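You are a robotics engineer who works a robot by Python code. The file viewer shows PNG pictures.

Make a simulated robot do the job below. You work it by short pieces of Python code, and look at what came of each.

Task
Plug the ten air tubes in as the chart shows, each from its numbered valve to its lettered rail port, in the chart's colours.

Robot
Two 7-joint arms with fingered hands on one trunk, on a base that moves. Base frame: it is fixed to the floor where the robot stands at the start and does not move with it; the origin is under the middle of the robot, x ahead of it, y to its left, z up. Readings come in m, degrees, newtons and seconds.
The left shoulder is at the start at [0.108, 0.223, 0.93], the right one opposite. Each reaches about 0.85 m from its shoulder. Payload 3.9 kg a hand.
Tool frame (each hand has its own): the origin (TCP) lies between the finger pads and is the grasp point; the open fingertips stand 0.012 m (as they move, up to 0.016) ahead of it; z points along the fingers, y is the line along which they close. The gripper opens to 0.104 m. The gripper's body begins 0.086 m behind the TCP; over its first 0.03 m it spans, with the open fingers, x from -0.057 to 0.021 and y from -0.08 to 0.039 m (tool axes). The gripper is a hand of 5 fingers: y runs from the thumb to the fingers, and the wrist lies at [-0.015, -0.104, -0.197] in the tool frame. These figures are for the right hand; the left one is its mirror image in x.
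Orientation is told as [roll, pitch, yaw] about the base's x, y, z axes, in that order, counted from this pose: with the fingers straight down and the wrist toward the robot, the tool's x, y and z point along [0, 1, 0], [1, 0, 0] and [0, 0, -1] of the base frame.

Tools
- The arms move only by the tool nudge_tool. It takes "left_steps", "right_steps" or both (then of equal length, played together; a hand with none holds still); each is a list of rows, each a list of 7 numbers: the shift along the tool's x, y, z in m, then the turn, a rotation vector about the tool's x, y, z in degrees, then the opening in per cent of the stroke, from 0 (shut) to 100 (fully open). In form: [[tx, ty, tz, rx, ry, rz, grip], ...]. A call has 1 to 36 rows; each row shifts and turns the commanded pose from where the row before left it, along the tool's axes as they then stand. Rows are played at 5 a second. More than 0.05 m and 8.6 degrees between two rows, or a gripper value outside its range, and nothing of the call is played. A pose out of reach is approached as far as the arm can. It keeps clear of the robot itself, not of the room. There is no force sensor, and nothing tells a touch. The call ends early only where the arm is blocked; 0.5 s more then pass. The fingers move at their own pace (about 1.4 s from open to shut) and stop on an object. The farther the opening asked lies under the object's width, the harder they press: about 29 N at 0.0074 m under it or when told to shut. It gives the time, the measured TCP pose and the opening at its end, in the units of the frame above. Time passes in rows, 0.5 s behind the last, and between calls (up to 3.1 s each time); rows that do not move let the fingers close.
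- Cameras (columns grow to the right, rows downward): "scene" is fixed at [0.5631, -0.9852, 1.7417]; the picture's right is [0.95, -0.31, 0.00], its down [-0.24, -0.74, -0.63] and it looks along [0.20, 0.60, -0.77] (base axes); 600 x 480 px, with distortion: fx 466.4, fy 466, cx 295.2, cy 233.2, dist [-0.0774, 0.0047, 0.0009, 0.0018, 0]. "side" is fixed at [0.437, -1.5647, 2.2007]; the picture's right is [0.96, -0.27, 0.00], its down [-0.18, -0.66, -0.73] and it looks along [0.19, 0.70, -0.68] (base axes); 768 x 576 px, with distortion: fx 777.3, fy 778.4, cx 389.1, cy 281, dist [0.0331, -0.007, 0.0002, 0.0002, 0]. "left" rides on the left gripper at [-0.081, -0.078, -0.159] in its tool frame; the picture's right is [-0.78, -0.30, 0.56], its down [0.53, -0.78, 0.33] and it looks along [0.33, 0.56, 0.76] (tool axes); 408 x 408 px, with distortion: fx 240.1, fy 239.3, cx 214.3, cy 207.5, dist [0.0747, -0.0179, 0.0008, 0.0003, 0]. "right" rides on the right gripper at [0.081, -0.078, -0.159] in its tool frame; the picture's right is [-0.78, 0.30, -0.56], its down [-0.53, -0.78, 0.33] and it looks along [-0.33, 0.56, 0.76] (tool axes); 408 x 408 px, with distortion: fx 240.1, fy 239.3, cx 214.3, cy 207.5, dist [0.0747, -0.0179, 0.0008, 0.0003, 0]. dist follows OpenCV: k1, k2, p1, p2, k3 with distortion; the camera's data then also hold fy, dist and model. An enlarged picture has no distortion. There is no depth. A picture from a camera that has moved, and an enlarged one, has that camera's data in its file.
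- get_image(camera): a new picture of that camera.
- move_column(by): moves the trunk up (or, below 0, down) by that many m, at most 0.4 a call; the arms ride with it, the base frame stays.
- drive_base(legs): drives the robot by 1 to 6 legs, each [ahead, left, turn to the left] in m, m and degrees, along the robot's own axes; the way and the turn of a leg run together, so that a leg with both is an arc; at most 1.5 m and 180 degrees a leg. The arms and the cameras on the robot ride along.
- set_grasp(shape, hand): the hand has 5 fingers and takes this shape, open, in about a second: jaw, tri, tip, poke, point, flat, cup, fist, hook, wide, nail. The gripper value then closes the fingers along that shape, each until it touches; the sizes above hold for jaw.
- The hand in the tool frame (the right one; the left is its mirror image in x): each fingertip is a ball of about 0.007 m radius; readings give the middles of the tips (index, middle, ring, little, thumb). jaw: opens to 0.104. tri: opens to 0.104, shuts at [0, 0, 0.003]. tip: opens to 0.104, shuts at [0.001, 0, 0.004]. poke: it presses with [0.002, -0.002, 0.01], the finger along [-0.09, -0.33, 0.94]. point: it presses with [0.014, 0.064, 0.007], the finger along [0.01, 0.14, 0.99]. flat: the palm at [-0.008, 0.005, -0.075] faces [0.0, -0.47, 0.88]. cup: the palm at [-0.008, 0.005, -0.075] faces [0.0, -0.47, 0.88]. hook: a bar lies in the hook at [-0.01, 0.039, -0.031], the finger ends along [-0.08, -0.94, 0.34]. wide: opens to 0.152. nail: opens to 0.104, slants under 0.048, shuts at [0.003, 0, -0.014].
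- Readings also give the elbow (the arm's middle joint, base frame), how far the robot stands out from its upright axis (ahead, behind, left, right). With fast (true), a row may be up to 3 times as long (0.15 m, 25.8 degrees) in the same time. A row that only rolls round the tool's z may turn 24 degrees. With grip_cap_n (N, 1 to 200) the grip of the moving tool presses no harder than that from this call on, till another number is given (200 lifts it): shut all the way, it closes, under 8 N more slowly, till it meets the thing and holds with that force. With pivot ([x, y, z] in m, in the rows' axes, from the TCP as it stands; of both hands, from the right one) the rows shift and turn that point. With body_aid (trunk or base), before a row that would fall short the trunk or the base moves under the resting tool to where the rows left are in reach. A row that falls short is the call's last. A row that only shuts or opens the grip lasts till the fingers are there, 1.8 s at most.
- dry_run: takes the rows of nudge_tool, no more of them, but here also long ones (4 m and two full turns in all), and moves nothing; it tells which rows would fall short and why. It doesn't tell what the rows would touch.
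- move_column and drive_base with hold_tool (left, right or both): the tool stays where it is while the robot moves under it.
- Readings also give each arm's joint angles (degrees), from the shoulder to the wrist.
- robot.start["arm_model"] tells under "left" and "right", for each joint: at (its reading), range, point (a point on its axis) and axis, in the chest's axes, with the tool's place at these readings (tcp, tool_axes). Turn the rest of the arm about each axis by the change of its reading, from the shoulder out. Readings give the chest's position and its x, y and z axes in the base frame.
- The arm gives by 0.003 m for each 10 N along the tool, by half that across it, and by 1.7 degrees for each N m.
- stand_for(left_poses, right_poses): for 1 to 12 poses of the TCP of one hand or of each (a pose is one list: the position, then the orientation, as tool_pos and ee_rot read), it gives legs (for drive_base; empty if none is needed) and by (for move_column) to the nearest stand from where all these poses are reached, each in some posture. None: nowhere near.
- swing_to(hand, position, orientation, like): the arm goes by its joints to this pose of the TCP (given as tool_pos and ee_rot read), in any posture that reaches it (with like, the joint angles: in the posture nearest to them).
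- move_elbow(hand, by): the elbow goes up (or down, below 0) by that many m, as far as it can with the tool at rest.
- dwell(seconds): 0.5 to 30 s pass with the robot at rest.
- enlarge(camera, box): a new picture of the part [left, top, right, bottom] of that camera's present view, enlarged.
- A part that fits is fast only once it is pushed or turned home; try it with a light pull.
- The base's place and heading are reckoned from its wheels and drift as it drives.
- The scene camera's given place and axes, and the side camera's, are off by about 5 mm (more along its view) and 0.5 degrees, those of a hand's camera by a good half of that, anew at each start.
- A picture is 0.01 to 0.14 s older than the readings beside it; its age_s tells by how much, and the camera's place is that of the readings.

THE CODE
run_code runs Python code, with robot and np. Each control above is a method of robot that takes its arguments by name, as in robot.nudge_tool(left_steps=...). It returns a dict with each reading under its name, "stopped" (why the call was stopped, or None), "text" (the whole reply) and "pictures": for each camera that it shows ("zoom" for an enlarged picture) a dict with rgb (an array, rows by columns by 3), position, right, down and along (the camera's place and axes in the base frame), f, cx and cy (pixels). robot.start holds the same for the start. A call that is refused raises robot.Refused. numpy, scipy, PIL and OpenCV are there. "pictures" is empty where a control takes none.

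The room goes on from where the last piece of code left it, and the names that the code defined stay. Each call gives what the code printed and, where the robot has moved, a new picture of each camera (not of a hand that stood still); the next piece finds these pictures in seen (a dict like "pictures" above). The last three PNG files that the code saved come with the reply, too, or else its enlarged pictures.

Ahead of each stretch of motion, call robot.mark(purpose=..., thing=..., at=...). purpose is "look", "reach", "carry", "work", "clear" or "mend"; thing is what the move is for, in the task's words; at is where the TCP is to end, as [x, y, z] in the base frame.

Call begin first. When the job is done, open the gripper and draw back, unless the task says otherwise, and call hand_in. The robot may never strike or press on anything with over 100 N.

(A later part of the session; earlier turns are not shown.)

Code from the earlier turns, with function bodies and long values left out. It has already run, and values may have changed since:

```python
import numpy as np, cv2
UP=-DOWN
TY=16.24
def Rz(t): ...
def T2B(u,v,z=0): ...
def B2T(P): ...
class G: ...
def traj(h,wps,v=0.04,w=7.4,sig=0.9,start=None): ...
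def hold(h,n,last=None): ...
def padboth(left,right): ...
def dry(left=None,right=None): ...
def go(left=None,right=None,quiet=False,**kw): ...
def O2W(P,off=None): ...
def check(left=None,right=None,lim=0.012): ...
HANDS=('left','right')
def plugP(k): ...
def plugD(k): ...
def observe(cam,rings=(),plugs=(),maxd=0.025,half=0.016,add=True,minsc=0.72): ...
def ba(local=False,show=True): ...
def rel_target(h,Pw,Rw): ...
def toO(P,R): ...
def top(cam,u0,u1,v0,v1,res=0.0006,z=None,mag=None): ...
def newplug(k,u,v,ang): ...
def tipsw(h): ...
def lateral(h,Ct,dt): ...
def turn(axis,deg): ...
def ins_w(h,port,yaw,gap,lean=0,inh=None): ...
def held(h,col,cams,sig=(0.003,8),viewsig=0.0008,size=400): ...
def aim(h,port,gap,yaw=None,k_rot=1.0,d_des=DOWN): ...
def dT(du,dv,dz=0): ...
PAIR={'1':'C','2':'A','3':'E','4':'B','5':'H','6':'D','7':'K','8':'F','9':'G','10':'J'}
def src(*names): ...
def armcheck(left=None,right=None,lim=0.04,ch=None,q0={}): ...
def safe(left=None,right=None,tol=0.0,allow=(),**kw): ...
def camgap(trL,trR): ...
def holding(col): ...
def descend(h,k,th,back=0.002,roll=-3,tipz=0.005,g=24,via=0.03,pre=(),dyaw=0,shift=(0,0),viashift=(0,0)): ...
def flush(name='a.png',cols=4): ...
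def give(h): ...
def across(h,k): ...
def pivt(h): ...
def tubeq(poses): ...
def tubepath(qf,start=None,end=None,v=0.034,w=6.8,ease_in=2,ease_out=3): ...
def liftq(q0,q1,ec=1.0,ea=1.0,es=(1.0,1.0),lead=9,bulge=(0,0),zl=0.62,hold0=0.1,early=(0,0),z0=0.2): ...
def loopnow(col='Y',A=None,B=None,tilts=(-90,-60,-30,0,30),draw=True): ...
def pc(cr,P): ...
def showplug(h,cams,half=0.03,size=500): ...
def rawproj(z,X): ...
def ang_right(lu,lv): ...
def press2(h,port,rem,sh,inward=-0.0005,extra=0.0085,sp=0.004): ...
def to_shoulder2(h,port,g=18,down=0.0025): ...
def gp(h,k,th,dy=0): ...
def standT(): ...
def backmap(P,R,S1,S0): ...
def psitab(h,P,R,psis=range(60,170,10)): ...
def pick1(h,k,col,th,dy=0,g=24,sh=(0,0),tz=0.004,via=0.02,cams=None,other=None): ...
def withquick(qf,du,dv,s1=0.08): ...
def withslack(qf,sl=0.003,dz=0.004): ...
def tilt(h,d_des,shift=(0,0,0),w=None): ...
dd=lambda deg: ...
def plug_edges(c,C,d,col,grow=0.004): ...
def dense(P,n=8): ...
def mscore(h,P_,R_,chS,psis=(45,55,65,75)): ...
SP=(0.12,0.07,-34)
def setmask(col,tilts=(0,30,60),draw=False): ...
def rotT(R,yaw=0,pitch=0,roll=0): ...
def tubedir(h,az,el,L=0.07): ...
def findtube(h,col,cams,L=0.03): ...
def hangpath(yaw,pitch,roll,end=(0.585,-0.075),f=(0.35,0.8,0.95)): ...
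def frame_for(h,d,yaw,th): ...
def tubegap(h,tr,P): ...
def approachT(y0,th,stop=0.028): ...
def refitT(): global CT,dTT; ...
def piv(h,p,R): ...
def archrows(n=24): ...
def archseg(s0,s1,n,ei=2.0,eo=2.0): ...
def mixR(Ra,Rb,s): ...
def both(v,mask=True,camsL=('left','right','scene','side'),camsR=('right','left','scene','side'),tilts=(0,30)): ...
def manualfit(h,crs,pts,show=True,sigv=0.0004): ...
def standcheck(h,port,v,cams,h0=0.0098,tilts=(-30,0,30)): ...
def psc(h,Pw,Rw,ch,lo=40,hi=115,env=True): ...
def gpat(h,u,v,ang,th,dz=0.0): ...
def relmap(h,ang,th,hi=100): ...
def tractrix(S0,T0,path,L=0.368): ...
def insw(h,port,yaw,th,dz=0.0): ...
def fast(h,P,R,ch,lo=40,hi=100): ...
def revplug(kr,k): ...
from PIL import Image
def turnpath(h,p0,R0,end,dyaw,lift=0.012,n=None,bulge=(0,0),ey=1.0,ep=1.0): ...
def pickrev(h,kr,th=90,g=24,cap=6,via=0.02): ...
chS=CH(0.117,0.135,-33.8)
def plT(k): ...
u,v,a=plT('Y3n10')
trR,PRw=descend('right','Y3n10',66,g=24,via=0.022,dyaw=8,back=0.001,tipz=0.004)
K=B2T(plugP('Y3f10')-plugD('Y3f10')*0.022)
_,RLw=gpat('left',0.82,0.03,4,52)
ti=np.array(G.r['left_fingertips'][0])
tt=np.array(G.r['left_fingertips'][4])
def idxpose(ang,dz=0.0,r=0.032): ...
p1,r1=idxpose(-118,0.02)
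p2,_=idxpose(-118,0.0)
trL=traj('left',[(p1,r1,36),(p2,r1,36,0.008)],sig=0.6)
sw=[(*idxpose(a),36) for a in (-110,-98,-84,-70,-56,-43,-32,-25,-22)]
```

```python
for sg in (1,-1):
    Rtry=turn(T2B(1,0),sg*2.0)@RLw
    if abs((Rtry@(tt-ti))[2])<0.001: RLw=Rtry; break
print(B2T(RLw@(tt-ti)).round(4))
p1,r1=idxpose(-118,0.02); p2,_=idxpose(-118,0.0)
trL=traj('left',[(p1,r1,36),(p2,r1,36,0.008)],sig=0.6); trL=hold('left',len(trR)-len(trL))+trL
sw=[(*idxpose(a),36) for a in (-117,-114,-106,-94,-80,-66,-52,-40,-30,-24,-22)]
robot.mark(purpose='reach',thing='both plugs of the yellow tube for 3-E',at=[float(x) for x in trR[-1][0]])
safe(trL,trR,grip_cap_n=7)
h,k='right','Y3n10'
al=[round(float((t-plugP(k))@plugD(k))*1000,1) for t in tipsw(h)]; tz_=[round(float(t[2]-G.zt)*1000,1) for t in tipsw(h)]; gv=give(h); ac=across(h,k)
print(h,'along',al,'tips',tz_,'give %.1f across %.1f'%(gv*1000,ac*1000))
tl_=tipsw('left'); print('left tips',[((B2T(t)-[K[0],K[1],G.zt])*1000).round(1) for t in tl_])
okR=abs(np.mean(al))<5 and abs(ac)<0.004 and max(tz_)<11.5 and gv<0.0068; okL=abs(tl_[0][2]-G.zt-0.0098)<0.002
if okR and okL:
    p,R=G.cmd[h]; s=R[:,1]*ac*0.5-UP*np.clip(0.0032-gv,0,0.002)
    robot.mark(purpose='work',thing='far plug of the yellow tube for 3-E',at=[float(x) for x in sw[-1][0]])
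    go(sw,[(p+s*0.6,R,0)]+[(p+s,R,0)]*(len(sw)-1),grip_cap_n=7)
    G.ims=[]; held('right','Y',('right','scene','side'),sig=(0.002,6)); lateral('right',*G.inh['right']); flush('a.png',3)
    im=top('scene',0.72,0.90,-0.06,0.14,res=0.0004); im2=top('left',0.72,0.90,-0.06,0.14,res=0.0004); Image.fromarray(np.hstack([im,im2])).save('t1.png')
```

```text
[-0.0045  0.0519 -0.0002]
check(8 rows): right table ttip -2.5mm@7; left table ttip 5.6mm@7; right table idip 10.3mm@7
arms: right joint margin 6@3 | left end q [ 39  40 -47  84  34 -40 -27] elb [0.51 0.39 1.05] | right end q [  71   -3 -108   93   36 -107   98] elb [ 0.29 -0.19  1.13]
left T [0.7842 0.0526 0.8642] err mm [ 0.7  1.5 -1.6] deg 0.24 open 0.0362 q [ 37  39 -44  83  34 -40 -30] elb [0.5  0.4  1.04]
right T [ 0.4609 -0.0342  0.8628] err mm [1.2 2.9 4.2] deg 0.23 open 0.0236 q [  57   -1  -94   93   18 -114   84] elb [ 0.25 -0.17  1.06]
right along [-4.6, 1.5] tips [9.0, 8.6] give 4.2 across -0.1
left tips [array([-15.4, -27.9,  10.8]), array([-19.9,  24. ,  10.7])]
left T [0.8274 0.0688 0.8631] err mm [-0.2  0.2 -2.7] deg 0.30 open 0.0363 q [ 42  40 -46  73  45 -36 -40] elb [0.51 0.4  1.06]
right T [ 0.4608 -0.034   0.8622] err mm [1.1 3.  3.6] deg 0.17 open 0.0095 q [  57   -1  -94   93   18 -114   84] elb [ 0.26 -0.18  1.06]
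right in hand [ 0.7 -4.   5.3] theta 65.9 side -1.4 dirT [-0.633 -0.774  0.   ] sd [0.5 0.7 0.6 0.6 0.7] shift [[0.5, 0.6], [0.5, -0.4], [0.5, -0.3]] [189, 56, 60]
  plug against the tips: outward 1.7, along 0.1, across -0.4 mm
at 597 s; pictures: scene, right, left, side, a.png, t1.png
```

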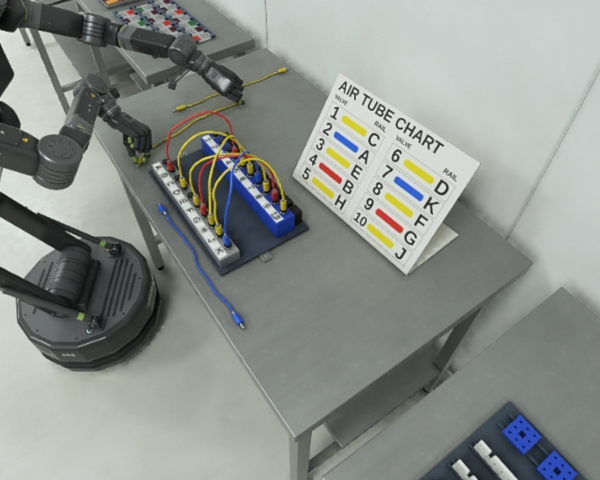

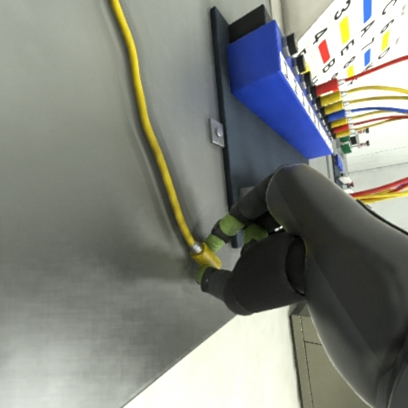

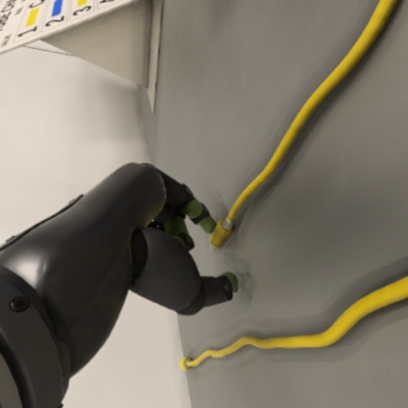

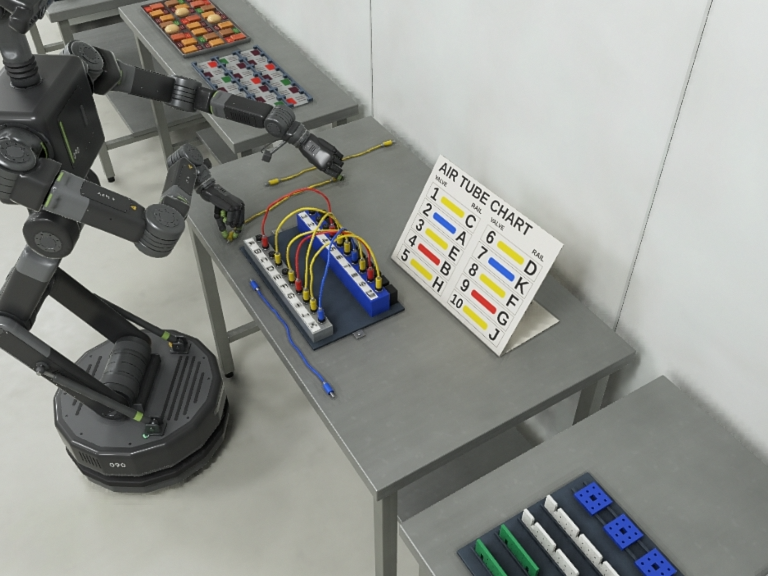

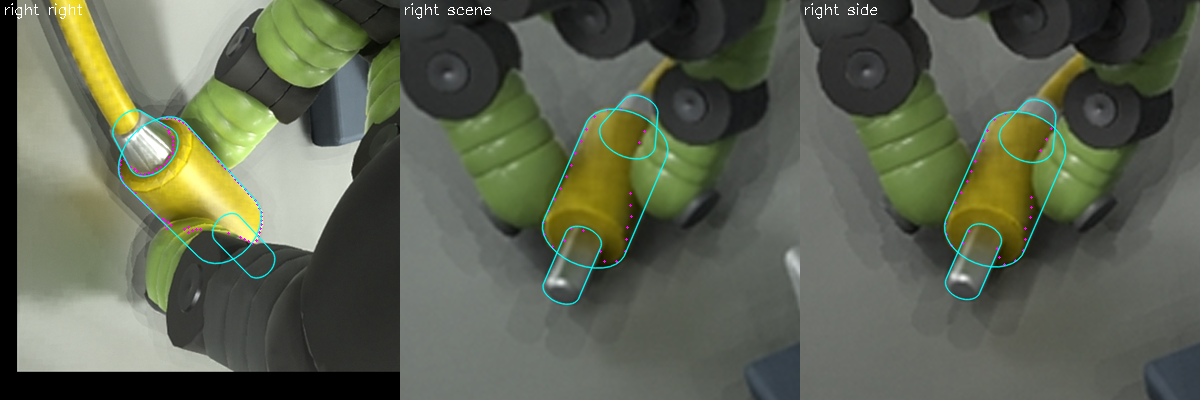

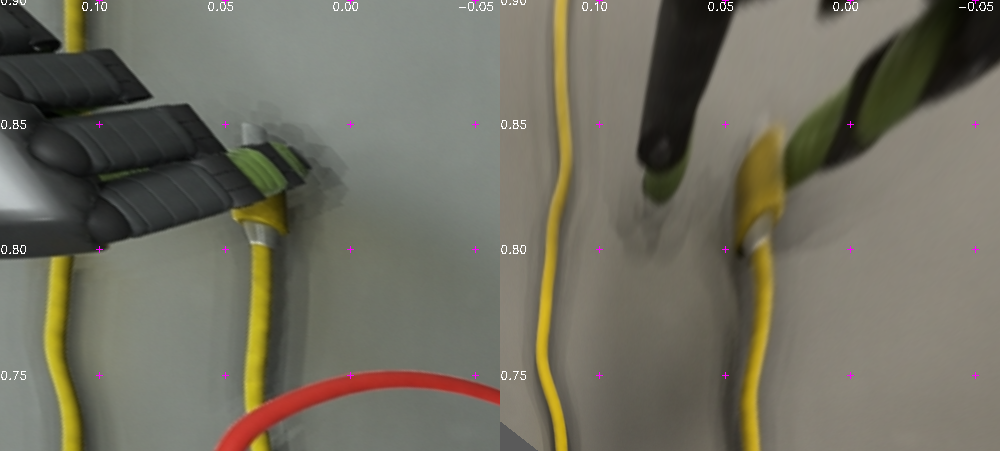

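```python
newplug('Y3f11',0.823,0.037,4); G.ims=[]
observe('left',plugs=['Y3f11']); observe('scene',plugs=['Y3f11']); observe('side',plugs=['Y3f11'])
ba(local=True); flush('a.png',3); print(plT('Y3f11'))
t=tipsw('left'); print([((B2T(x)-B2T(plugP('Y3f11')))*1000).round(1) for x in t])
```

```text
left Y3f11(-3.0,-0.0,-1.6deg) rim 0.65
scene Y3f11(-13.1,-4.2,-7.2deg) rim 0.09 REJECTED
side Y3f11(-12.8,-3.2,-7.7deg) rim 0.16 REJECTED
off [ -2.2 -15.6] -1.26 rms 0.21
 nz left [-0.1  0.   0.2] [-0.01 -0.01  0.  ]
 nz left [-0.2  0.  -0.1] [-0.   -0.01  0.  ]
(np.float64(0.8212), np.float64(0.0375), np.float64(1.2))
[array([ 12.2, -13.9,   2.7]), array([ 7.6, 38. ,  2.6])]
at 597 s; pictures: a.png
```

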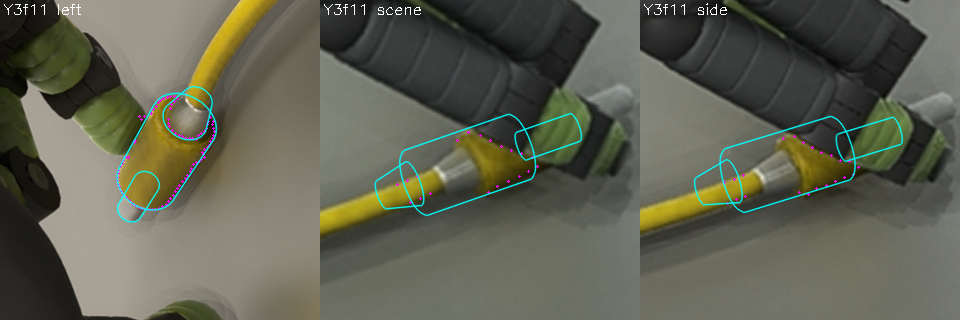

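```python
newplug('Y3f12',0.8225,0.0372,2.5); G.free.discard('Y3f12')
trL,Pw=descend('left','Y3f12',52,g=24,via=0.0,back=0.001,tipz=0.004)
pg,rg,_=trL[-1]; p,R=G.cmd['left']; hz=np.r_[(pg-p)[:2],0]
rows=[(p+hz*0.55,mixR(R,rg,0.5),30),(p+hz+UP*(pg-p)[2]*0.3,rg,24),(pg+UP*0.001,rg,24),(pg,rg,24)]
print(B2T(pg-p)*1000)
robot.mark(purpose='reach',thing='far plug of the yellow tube for 3-E',at=[float(x) for x in pg])
safe(left=rows,grip_cap_n=7)
h,k='left','Y3f12'
al=[round(float((t-plugP(k))@plugD(k))*1000,1) for t in tipsw(h)]; tz_=[round(float(t[2]-G.zt)*1000,1) for t in tipsw(h)]; gv=give(h); ac=across(h,k)
print(h,'along',al,'tips',tz_,'give %.1f across %.1f'%(gv*1000,ac*1000))
if abs(np.mean(al))<5 and abs(ac)<0.004 and max(tz_)<11.5 and gv<0.0068:
    p,R=G.cmd[h]; s=R[:,1]*ac*0.5-UP*np.clip(0.0032-gv,0,0.002)
    go(left=[(p+s*0.6,R,0)]+[(p+s,R,0)]*3,grip_cap_n=7)
    G.ims=[]; print(holding('Y')); flush('a.png',3)
```

```text
[ -8.9422 -12.1108  -5.7718]
check(4 rows): left table ttip -0.8mm@3; left table idip 10.3mm@3
arms: right joint margin 4@0 | left end q [ 41  39 -46  73  46 -33 -41] elb [0.52 0.38 1.05]
left T [0.8177 0.0555 0.8599] err mm [-0.5 -1.2 -0.2] deg 0.21 open 0.0243 q [ 41  39 -46  74  45 -33 -40] elb [0.51 0.39 1.05]
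left along [-0.8, -0.4] tips [8.4, 9.1] give 0.5 across -2.8
left T [0.8204 0.0563 0.8612] err mm [ 2.3 -1.   3.3] deg 0.64 open 0.0054 q [ 41  39 -46  74  45 -33 -40] elb [0.51 0.39 1.05]
left in hand [-1.3 -0.6  4. ] theta 52.7 side 0.3 dirT [0.999 0.044 0.022] sd [0.6 0.7 0.7 1.6 1.1] shift [[0.2, -0.1], [0.0, -0.0], [0.1, -0.1]] [187, 22, 23]
  plug against the tips: outward 1.5, along -1.6, across 0.8 mm
right in hand [ 1.1 -4.5  4.8] theta 66.1 side -1.9 dirT [-0.639 -0.769  0.   ] sd [0.5 0.8 0.6 0.6 0.7] shift [[-0.0, 0.5], [0.2, -0.0], [0.3, -0.3]] [184, 54, 62]
  plug against the tips: outward 1.5, along -0.4, across -0.9 mm
True
at 600 s; pictures: scene, left, side, a.png
```

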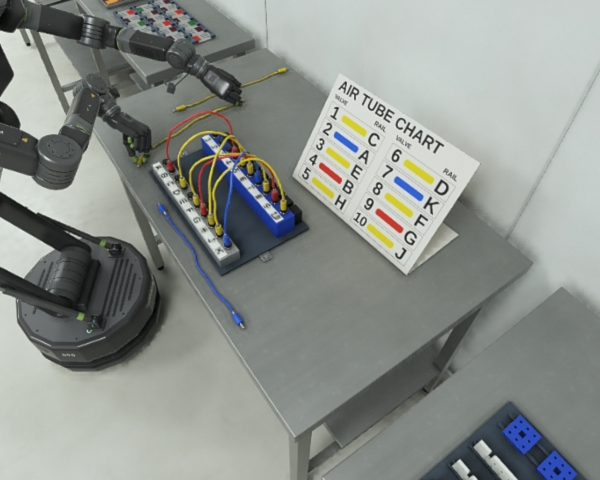

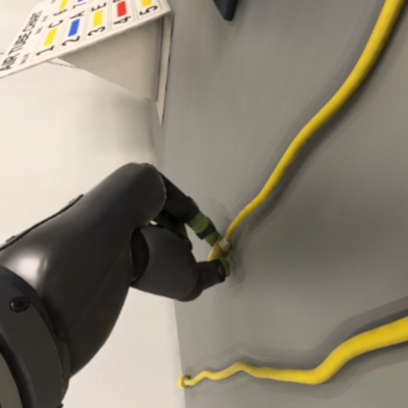

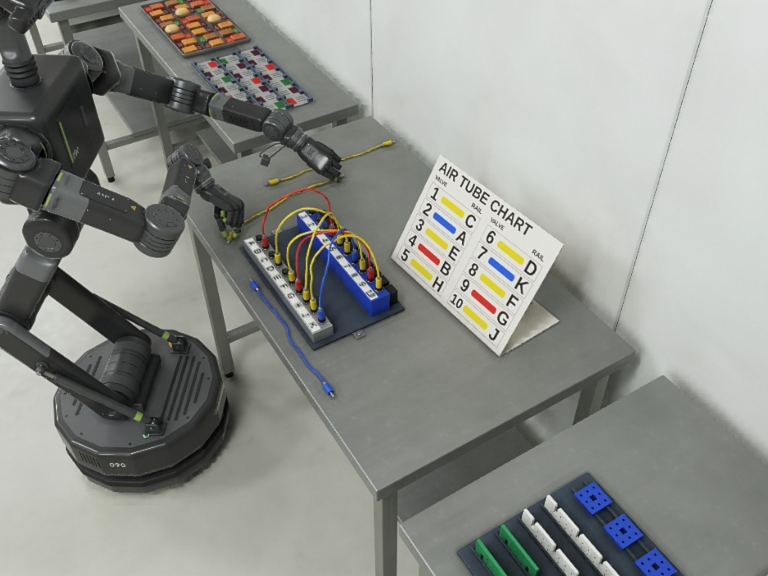

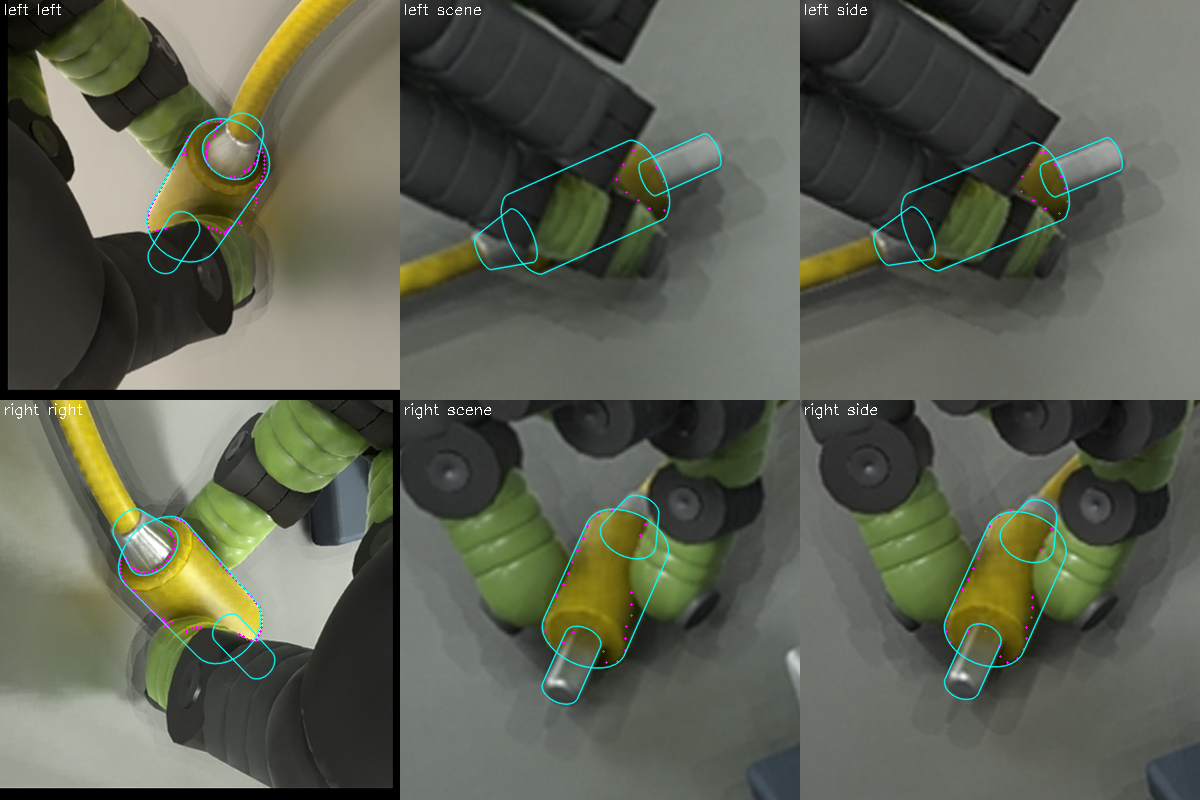

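```python
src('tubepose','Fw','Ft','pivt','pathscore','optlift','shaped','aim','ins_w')
print(SP if 'SP' in globals() else None)
for k in G.arch: 
    P=np.array([B2T(x) for x in G.arch[k]]); print(k,P[[0,5,10,15,20,30,40,45,50,55,-1]].round(3).tolist() if len(P)>56 else P.shape)
```

```text
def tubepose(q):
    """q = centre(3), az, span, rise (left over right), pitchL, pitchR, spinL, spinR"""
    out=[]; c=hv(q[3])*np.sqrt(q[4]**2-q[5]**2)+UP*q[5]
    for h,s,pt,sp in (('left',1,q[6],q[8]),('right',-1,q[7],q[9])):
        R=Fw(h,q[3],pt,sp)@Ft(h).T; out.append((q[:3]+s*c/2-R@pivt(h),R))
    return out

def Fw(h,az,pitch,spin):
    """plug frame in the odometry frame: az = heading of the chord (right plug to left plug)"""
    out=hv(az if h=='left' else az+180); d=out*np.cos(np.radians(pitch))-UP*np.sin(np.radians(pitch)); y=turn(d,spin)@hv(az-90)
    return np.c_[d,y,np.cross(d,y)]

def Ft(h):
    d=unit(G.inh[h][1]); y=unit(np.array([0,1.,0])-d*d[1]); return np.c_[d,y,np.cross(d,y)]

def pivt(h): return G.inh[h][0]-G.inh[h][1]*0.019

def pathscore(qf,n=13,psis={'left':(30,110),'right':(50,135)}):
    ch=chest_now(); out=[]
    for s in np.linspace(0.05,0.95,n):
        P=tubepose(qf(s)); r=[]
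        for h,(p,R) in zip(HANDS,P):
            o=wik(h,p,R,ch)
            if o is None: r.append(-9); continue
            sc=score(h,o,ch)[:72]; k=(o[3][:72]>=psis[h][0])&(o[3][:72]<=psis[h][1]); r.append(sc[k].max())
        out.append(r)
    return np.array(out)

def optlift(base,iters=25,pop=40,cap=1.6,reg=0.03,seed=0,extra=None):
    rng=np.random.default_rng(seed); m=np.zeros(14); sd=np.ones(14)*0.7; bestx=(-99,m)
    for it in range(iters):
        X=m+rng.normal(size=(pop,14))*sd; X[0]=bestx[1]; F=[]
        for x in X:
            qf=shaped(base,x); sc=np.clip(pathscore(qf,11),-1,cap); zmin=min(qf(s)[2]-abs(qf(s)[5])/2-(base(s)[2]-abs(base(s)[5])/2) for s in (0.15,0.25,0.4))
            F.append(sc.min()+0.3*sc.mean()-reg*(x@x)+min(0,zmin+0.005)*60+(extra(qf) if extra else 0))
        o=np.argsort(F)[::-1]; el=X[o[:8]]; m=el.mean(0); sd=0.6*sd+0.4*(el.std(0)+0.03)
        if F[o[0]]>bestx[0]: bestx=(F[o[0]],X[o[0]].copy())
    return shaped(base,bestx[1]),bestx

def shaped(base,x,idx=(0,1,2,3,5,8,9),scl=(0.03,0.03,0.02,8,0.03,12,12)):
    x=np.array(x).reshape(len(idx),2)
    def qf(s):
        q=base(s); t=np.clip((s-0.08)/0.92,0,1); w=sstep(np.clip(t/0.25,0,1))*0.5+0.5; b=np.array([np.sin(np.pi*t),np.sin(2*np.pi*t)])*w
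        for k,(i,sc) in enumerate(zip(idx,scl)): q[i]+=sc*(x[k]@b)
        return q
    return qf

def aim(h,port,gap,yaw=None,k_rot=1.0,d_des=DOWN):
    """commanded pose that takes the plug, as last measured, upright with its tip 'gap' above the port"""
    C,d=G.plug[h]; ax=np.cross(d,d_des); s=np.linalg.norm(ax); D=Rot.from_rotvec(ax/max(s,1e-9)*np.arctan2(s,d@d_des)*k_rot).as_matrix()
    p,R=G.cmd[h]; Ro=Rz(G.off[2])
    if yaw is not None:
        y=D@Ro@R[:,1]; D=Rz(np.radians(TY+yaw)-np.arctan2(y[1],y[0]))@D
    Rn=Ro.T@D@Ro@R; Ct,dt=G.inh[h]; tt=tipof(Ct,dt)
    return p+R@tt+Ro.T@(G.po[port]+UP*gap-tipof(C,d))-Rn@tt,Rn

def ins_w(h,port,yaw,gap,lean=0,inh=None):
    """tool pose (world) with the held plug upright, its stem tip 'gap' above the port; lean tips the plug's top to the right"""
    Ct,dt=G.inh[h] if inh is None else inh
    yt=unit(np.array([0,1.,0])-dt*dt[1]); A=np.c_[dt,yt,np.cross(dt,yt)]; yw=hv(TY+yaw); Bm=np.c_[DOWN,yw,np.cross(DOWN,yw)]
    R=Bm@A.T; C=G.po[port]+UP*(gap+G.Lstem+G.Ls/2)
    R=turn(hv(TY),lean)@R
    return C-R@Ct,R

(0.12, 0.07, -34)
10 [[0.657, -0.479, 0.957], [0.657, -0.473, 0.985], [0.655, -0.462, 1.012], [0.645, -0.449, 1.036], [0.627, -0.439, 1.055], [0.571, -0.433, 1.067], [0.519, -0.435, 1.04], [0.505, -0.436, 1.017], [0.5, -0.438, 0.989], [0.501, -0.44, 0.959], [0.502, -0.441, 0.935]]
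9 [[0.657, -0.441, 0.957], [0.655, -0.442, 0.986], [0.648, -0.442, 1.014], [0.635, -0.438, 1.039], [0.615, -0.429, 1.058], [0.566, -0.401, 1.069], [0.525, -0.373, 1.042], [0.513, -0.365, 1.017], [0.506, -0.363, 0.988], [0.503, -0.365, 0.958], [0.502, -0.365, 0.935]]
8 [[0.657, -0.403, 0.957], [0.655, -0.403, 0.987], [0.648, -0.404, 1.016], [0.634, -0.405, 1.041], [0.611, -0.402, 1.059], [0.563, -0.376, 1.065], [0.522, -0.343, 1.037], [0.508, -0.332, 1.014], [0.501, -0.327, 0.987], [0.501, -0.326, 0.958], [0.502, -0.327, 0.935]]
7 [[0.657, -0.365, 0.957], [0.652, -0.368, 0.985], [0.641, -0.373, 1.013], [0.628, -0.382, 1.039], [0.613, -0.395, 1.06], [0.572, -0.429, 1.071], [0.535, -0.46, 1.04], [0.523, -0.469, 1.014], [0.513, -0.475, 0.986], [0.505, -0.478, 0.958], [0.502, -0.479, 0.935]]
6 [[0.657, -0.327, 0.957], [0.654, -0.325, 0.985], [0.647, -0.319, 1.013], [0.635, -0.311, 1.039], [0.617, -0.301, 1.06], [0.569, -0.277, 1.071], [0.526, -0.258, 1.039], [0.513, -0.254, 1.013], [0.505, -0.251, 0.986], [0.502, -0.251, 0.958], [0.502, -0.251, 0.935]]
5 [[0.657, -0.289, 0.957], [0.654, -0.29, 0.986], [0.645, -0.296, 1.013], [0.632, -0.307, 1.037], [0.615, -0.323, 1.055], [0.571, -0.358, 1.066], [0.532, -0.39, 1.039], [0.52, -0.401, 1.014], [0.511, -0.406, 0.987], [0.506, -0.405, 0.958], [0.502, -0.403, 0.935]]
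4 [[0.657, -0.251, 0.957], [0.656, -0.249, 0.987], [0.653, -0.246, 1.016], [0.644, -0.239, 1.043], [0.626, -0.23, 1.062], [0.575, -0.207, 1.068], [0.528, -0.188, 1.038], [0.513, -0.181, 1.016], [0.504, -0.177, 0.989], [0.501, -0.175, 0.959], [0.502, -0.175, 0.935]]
at 600 s; pictures: none, as the robot has not moved
```

```python
v='3'
def endposes(v,gl,gr,yl,yr,offl=(0,0),offr=(0,0),lean=(0,0)):
    out=[]
    for h,port,gap,yaw,off,ln in (('left',v,gl,yl,offl,lean[0]),('right',PAIR[v],gr,yr,offr,lean[1])):
        P,R=toO(*ins_w(h,port,yaw,gap,ln)); out.append((P+dT(*off),R))
    return out
E=endposes(v,0.135,0.155,-50,-80,(0,0.012),(-0.022,0.0))
now=[G.cmd[h] for h in HANDS]; q0=tubeq(now); q1=tubeq(E); print(q0.round(3)); print(q1.round(3))
qf=liftq(q0,q1,ec=1.5,ea=1.0,es=(1,1),lead=8,zl=0.62,hold0=0.25,z0=0.12)
trL,trR=tubepath(qf,now,E); print(len(trL))
def showpath(trL,trR,step=2):
    for i in list(range(0,len(trL),step))+[len(trL)-1]:
        o=[]
        for h,t in (('left',trL[i]),('right',trR[i])):
            c=B2T(O2W(t[0]+t[1]@pivt(h))); d=B2T(Rz(G.off[2])@t[1]@G.inh[h][1]); o.append('%s az%4.0f pit%3.0f'%(c.round(3),np.degrees(np.arctan2(d[1],d[0])),np.degrees(np.arcsin(-d[2]))))
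        print(i,*o,'span %.3f'%np.linalg.norm(trL[i][0]+trL[i][1]@pivt('left')-trR[i][0]-trR[i][1]@pivt('right')))
showpath(trL,trR)
camgap(trL,trR); check(trL,trR); print(armcheck(trL,trR)); dry(trL,trR)
```

```text
[ 0.603  0.195  0.854 29.242  0.343  0.    -0.926  0.067 -3.415  3.447]
[  0.615  -0.061   1.102  44.      0.198   0.002  90.     90.    -13.502  16.498]
20
0 [0.802 0.038 0.861] az   2 pit  1 [ 0.466 -0.032  0.861] az-130 pit  2 span 0.343
2 [0.802 0.038 0.871] az   2 pit 12 [ 0.467 -0.032  0.871] az-131 pit 13 span 0.342
4 [0.799 0.038 0.898] az   3 pit 24 [ 0.469 -0.031  0.898] az-134 pit 25 span 0.337
6 [0.792 0.033 0.964] az   6 pit 35 [ 0.473 -0.042  0.963] az-138 pit 35 span 0.328
8 [0.78  0.018 1.028] az   9 pit 43 [ 0.474 -0.065  1.027] az-142 pit 43 span 0.317
10 [ 0.763 -0.009  1.085] az  13 pit 52 [ 0.476 -0.098  1.084] az-146 pit 53 span 0.301
12 [ 0.738 -0.05   1.103] az  17 pit 63 [ 0.477 -0.144  1.102] az-150 pit 63 span 0.278
14 [ 0.708 -0.103  1.103] az  22 pit 74 [ 0.478 -0.198  1.101] az-154 pit 74 span 0.249
16 [ 0.678 -0.16   1.103] az  25 pit 84 [ 0.479 -0.252  1.101] az-154 pit 84 span 0.219
18 [ 0.66  -0.195  1.103] az  26 pit 89 [ 0.48  -0.284  1.101] az-154 pit 89 span 0.201
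19 [ 0.657 -0.201  1.103] az  59 pit 90 [ 0.48  -0.289  1.101] az 151 pit 90 span 0.198
[132, 146, 165, 184, 202, 218, 230, 241, 252, 262, 273, 283, 283, 264, 246, 226, 208, 193, 185, 182]
check(20 rows): left table ttip 4.1mm@0; right table ttip 4.4mm@0
arms: right joint margin 5@0 | left end q [ 65  16 -40  56  85 -61  20] elb [0.54 0.22 1.12] | right end q [ 61  57 -75 124   1 -63 154] elb [ 0.   -0.36  1.15]
{'left': array([ 65.109 ,  15.9647, -39.5747,  56.2954,  85.2183, -60.8803,  19.5928]), 'right': array([ 61.0497,  57.0171, -75.4411, 124.421 ,   1.4738, -62.9524, 153.9554])}
dry(20 rows): every row is in reach
left fingertips at the last pose, as now bent (base frame): [[0.697, 0.001, 1.082], [0.712, 0.052, 1.109], [0.718, 0.068, 1.1], [0.725, 0.078, 1.096], [0.679, 0.017, 1.081]]
right fingertips at the last pose, as now bent (base frame): [[0.549, -0.14, 1.083], [0.489, -0.159, 1.099], [0.477, -0.164, 1.086], [0.469, -0.167, 1.077], [0.536, -0.121, 1.079]]
at 600 s; pictures: scene, side
```

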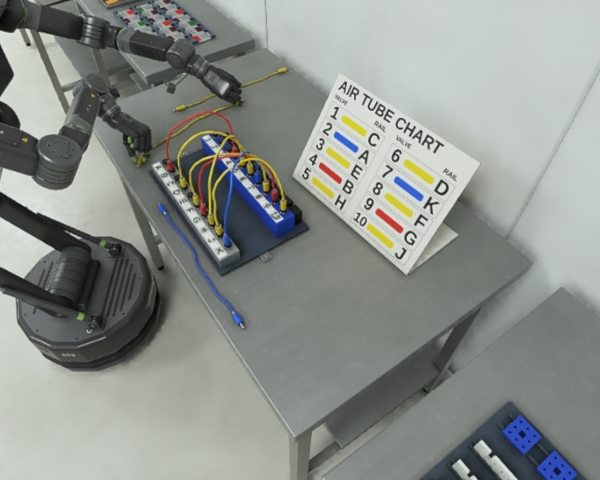

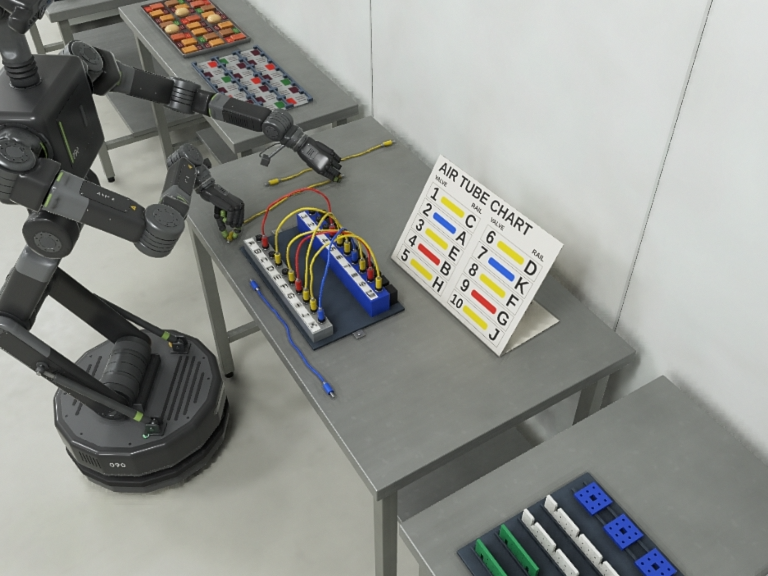

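```python
robot.mark(purpose='carry',thing='yellow tube for 3-E',at=[float(x) for x in E[0][0]])
safe(trL[:13],trR[:13],grip_cap_n=6)
G.ims=[]; G.tubemask=None; print(holding('Y')); flush('a.png',3); P=loopnow('Y',tilts=(-60,-30,0,30,60,90))
```

```text
check(13 rows): left table ttip 4.1mm@0; right table ttip 4.4mm@0
arms: right joint margin 5@0 | left end q [ 70  28 -35  54  81 -80 -10] elb [0.57 0.28 1.15] | right end q [ 72  36 -77 133  23 -98 130] elb [ 0.13 -0.34  1.16]
left T [ 0.7507 -0.0282  1.0887] err mm [ 0.7  0.6 -0.7] deg 0.25 open 0.0039 q [ 71  30 -40  56  86 -77 -10] elb [0.57 0.31 1.16]
right T [ 0.4707 -0.1425  1.086 ] err mm [ 0.4 -0.7 -2.2] deg 0.26 open 0.0086 q [  54   28  -58  133   13 -104  113] elb [ 0.14 -0.3   1.07]
left in hand [-1.1 -0.4  6.2] theta 51.3 side 4.1 dirT [ 0.445  0.065 -0.893] sd [0.5 0.7 0.6 0.8 0.5] shift [[-0.1, -0.1], [-0.2, -0.1], [0.1, -0.0]] [177, 63, 65]
  plug against the tips: outward 2.4, along -0.3, across 1.6 mm
right in hand [ 1.3 -3.4  5.1] theta 70.9 side -4.8 dirT [-0.481 -0.197 -0.854] sd [0.5 0.7 0.7 0.8 1.1] shift [[0.1, 0.1], [-0.1, -0.0], [0.0, -0.2]] [163, 31, 15]
  plug against the tips: outward 1.9, along -1.0, across -0.9 mm
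False
costs [12, 22, 22, 24, 151, 133] apex [ 0.622 -0.106  1.185] tilt to the right 8
at 604 s; pictures: scene, right, left, side, a.png, b.png
```

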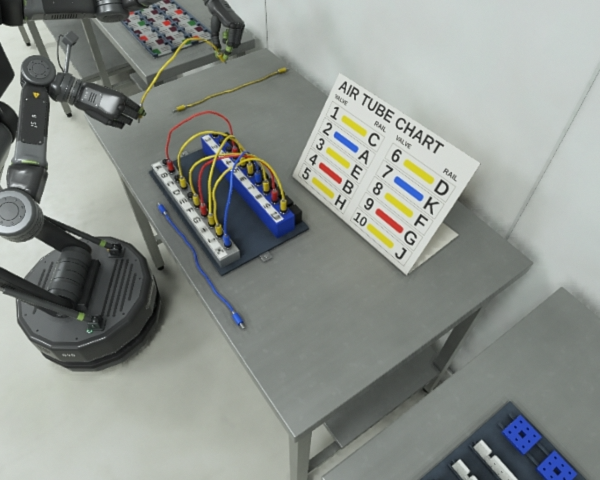

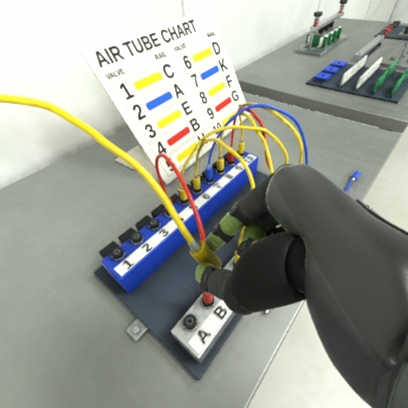

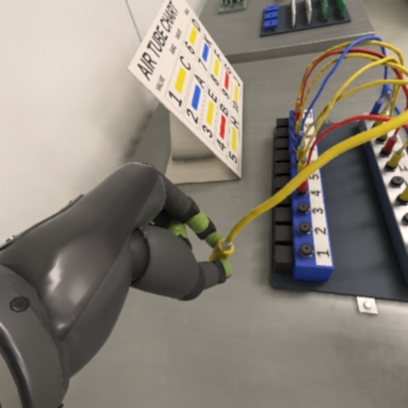

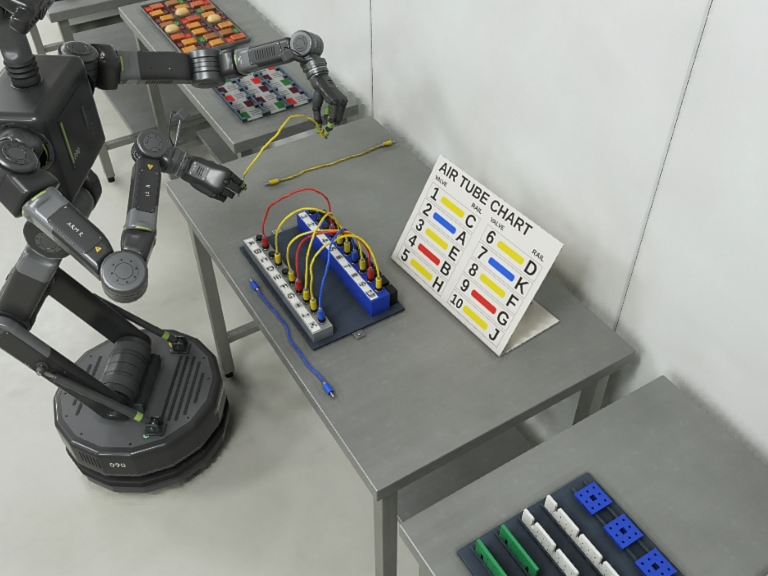

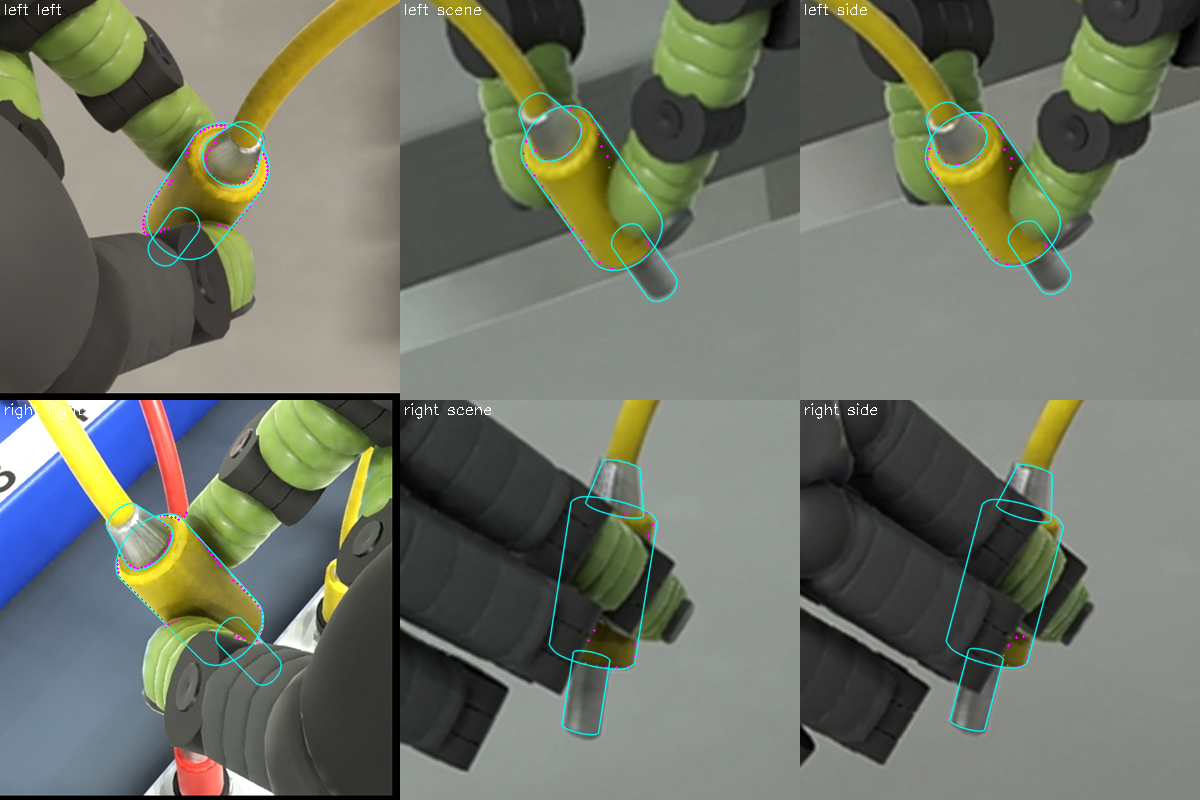

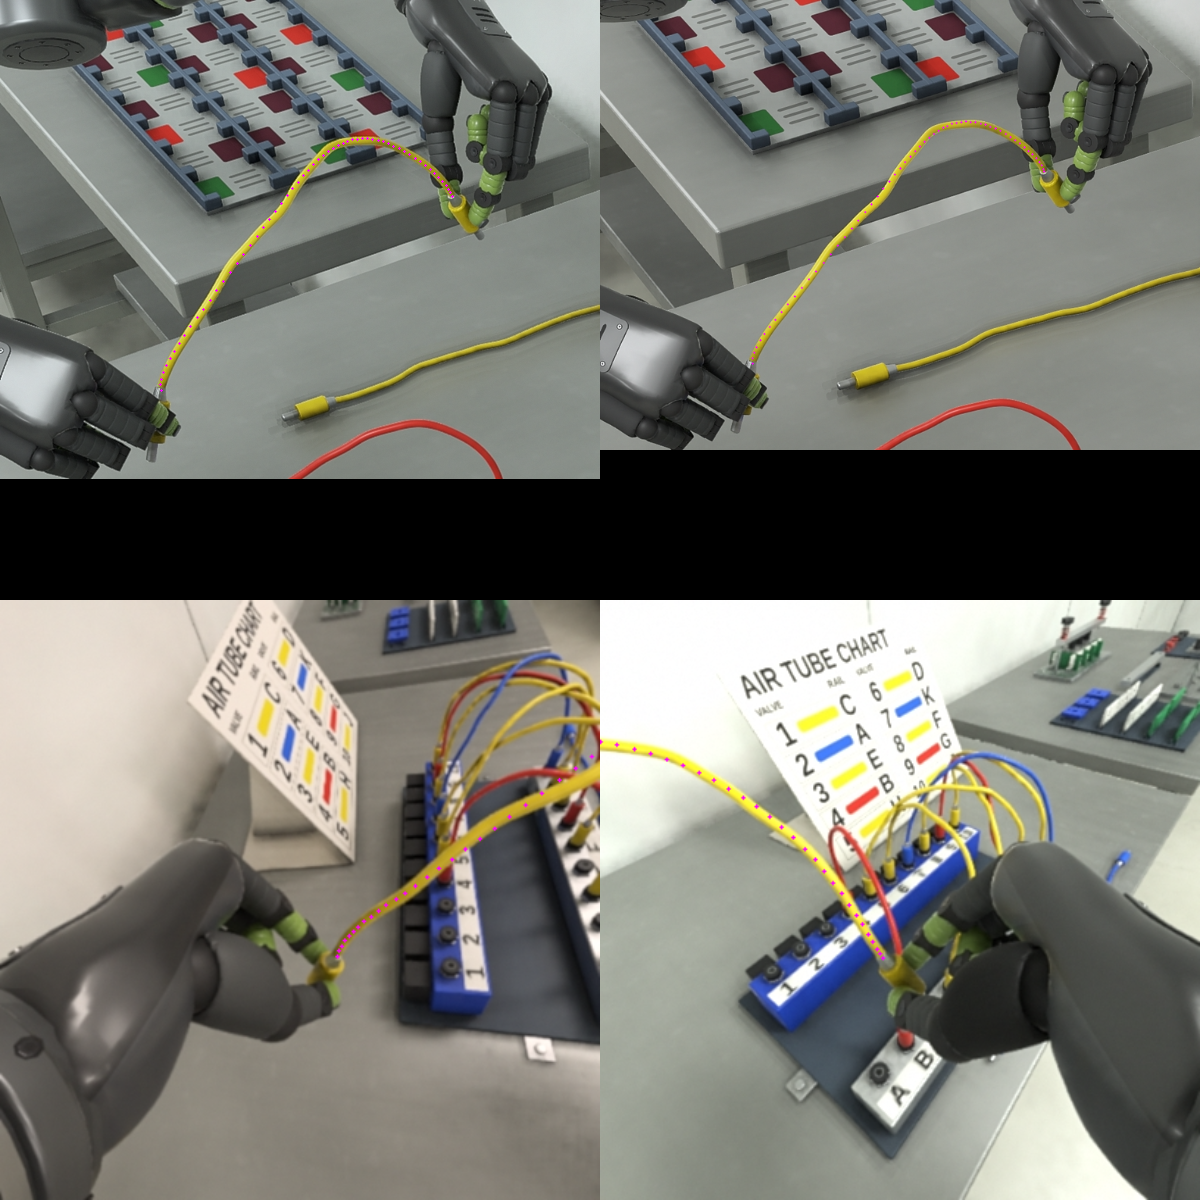

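```python
for h in HANDS: ft=np.array(G.r[h+'_fingertips']); print(h,ft[0],ft[4],np.linalg.norm(ft[0]-ft[4]).round(4))
def down_path(v,yl=-43,yr=-86,gl=0.014,gr=0.014,mid=None,offl=(0,0.012),offr=(-0.022,0.0),hl=0.12,hr=0.14):
    out=[]
    for i,(h,port,gap,yaw,off,hh) in enumerate((('left',v,gl,yl,offl,hl),('right',PAIR[v],gr,yr,offr,hr))):
        P,R=aim(h,port,gap,yaw); p,R0_=G.cmd[h]
        wps=[] if mid is None else [mid[i]]
        wps+=[(P+UP*hh+dT(*off),mixR(R0_,R,0.92),0,0.03),(P+UP*0.06+dT(*off)*0.6,R,0,0.028),(P+UP*0.02+dT(*off)*0.1,R,0,0.02),(P,R,0,0.010)]
        out.append(traj(h,wps,sig=1.0))
    return out
a,b=down_path('3'); print(len(a),len(b))
d,n=padboth(a,b); showpath(d['left'],d['right'],1)
camgap(a,b); check(a,b); print(armcheck(a,b)); dry(a,b)
```

```text
left [-0.0011  0.0102  0.0049] [ 0.0026 -0.0141  0.0042] 0.0246
right [0.001  0.0101 0.0042] [-0.0015 -0.0152  0.0032] 0.0254
15 16
0 [ 0.736 -0.052  1.101] az   9 pit 64 [ 0.48  -0.148  1.101] az-158 pit 59 span 0.274
1 [ 0.729 -0.065  1.102] az   9 pit 66 [ 0.48  -0.159  1.101] az-158 pit 62 span 0.267
2 [ 0.717 -0.087  1.102] az  11 pit 70 [ 0.48  -0.18   1.102] az-159 pit 66 span 0.254
3 [ 0.703 -0.113  1.102] az  13 pit 74 [ 0.48  -0.204  1.102] az-160 pit 71 span 0.240
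4 [ 0.688 -0.14   1.102] az  14 pit 78 [ 0.48  -0.229  1.102] az-161 pit 76 span 0.226
5 [ 0.674 -0.166  1.102] az  16 pit 82 [ 0.48  -0.254  1.102] az-162 pit 81 span 0.213
6 [ 0.663 -0.188  1.098] az  17 pit 86 [ 0.481 -0.274  1.097] az-162 pit 85 span 0.201
7 [ 0.657 -0.2    1.081] az  17 pit 88 [ 0.482 -0.285  1.082] az-160 pit 88 span 0.194
8 [ 0.656 -0.205  1.057] az  11 pit 90 [ 0.485 -0.288  1.057] az-155 pit 89 span 0.190
9 [ 0.656 -0.207  1.033] az-139 pit 90 [ 0.488 -0.288  1.031] az-133 pit 90 span 0.186
10 [ 0.656 -0.21   1.013] az-149 pit 90 [ 0.493 -0.288  1.009] az -52 pit 90 span 0.181
11 [ 0.656 -0.212  0.998] az-149 pit 90 [ 0.497 -0.288  0.991] az -36 pit 90 span 0.177
12 [ 0.656 -0.213  0.989] az-149 pit 90 [ 0.5   -0.288  0.977] az -36 pit 90 span 0.174
13 [ 0.656 -0.213  0.984] az-149 pit 90 [ 0.501 -0.288  0.968] az -36 pit 90 span 0.173
14 [ 0.656 -0.213  0.983] az-149 pit 90 [ 0.502 -0.288  0.963] az -36 pit 90 span 0.173
15 [ 0.656 -0.213  0.983] az-149 pit 90 [ 0.502 -0.288  0.962] az -36 pit 90 span 0.173
15 [ 0.656 -0.213  0.983] az-149 pit 90 [ 0.502 -0.288  0.962] az -36 pit 90 span 0.173
[281, 272, 257, 239, 221, 204, 189, 179, 174, 169, 164, 160, 157, 156, 156, 156]
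check(16 rows): right arches idip 9.4mm@15
arms: clear | left end q [ 58  15 -47  52  84 -48  20] elb [0.53 0.22 1.08] | right end q [ 30  41 -61 106 -33 -56 161] elb [ 0.01 -0.29  1.02]
{'left': array([ 58.2175,  15.1258, -47.303 ,  52.4974,  84.3337, -48.1073,  20.4449]), 'right': array([ 29.6522,  40.6395, -60.7237, 106.0289, -33.2314, -56.3913, 160.9116])}
dry(16 rows): every row is in reach
left fingertips at the last pose, as now bent (base frame): [[0.7, -0.008, 0.962], [0.712, 0.044, 0.993], [0.716, 0.06, 0.984], [0.72, 0.071, 0.979], [0.679, 0.005, 0.962]]
right fingertips at the last pose, as now bent (base frame): [[0.569, -0.133, 0.944], [0.51, -0.14, 0.953], [0.498, -0.144, 0.939], [0.489, -0.148, 0.929], [0.558, -0.111, 0.939]]
at 604 s; pictures: scene, side
```

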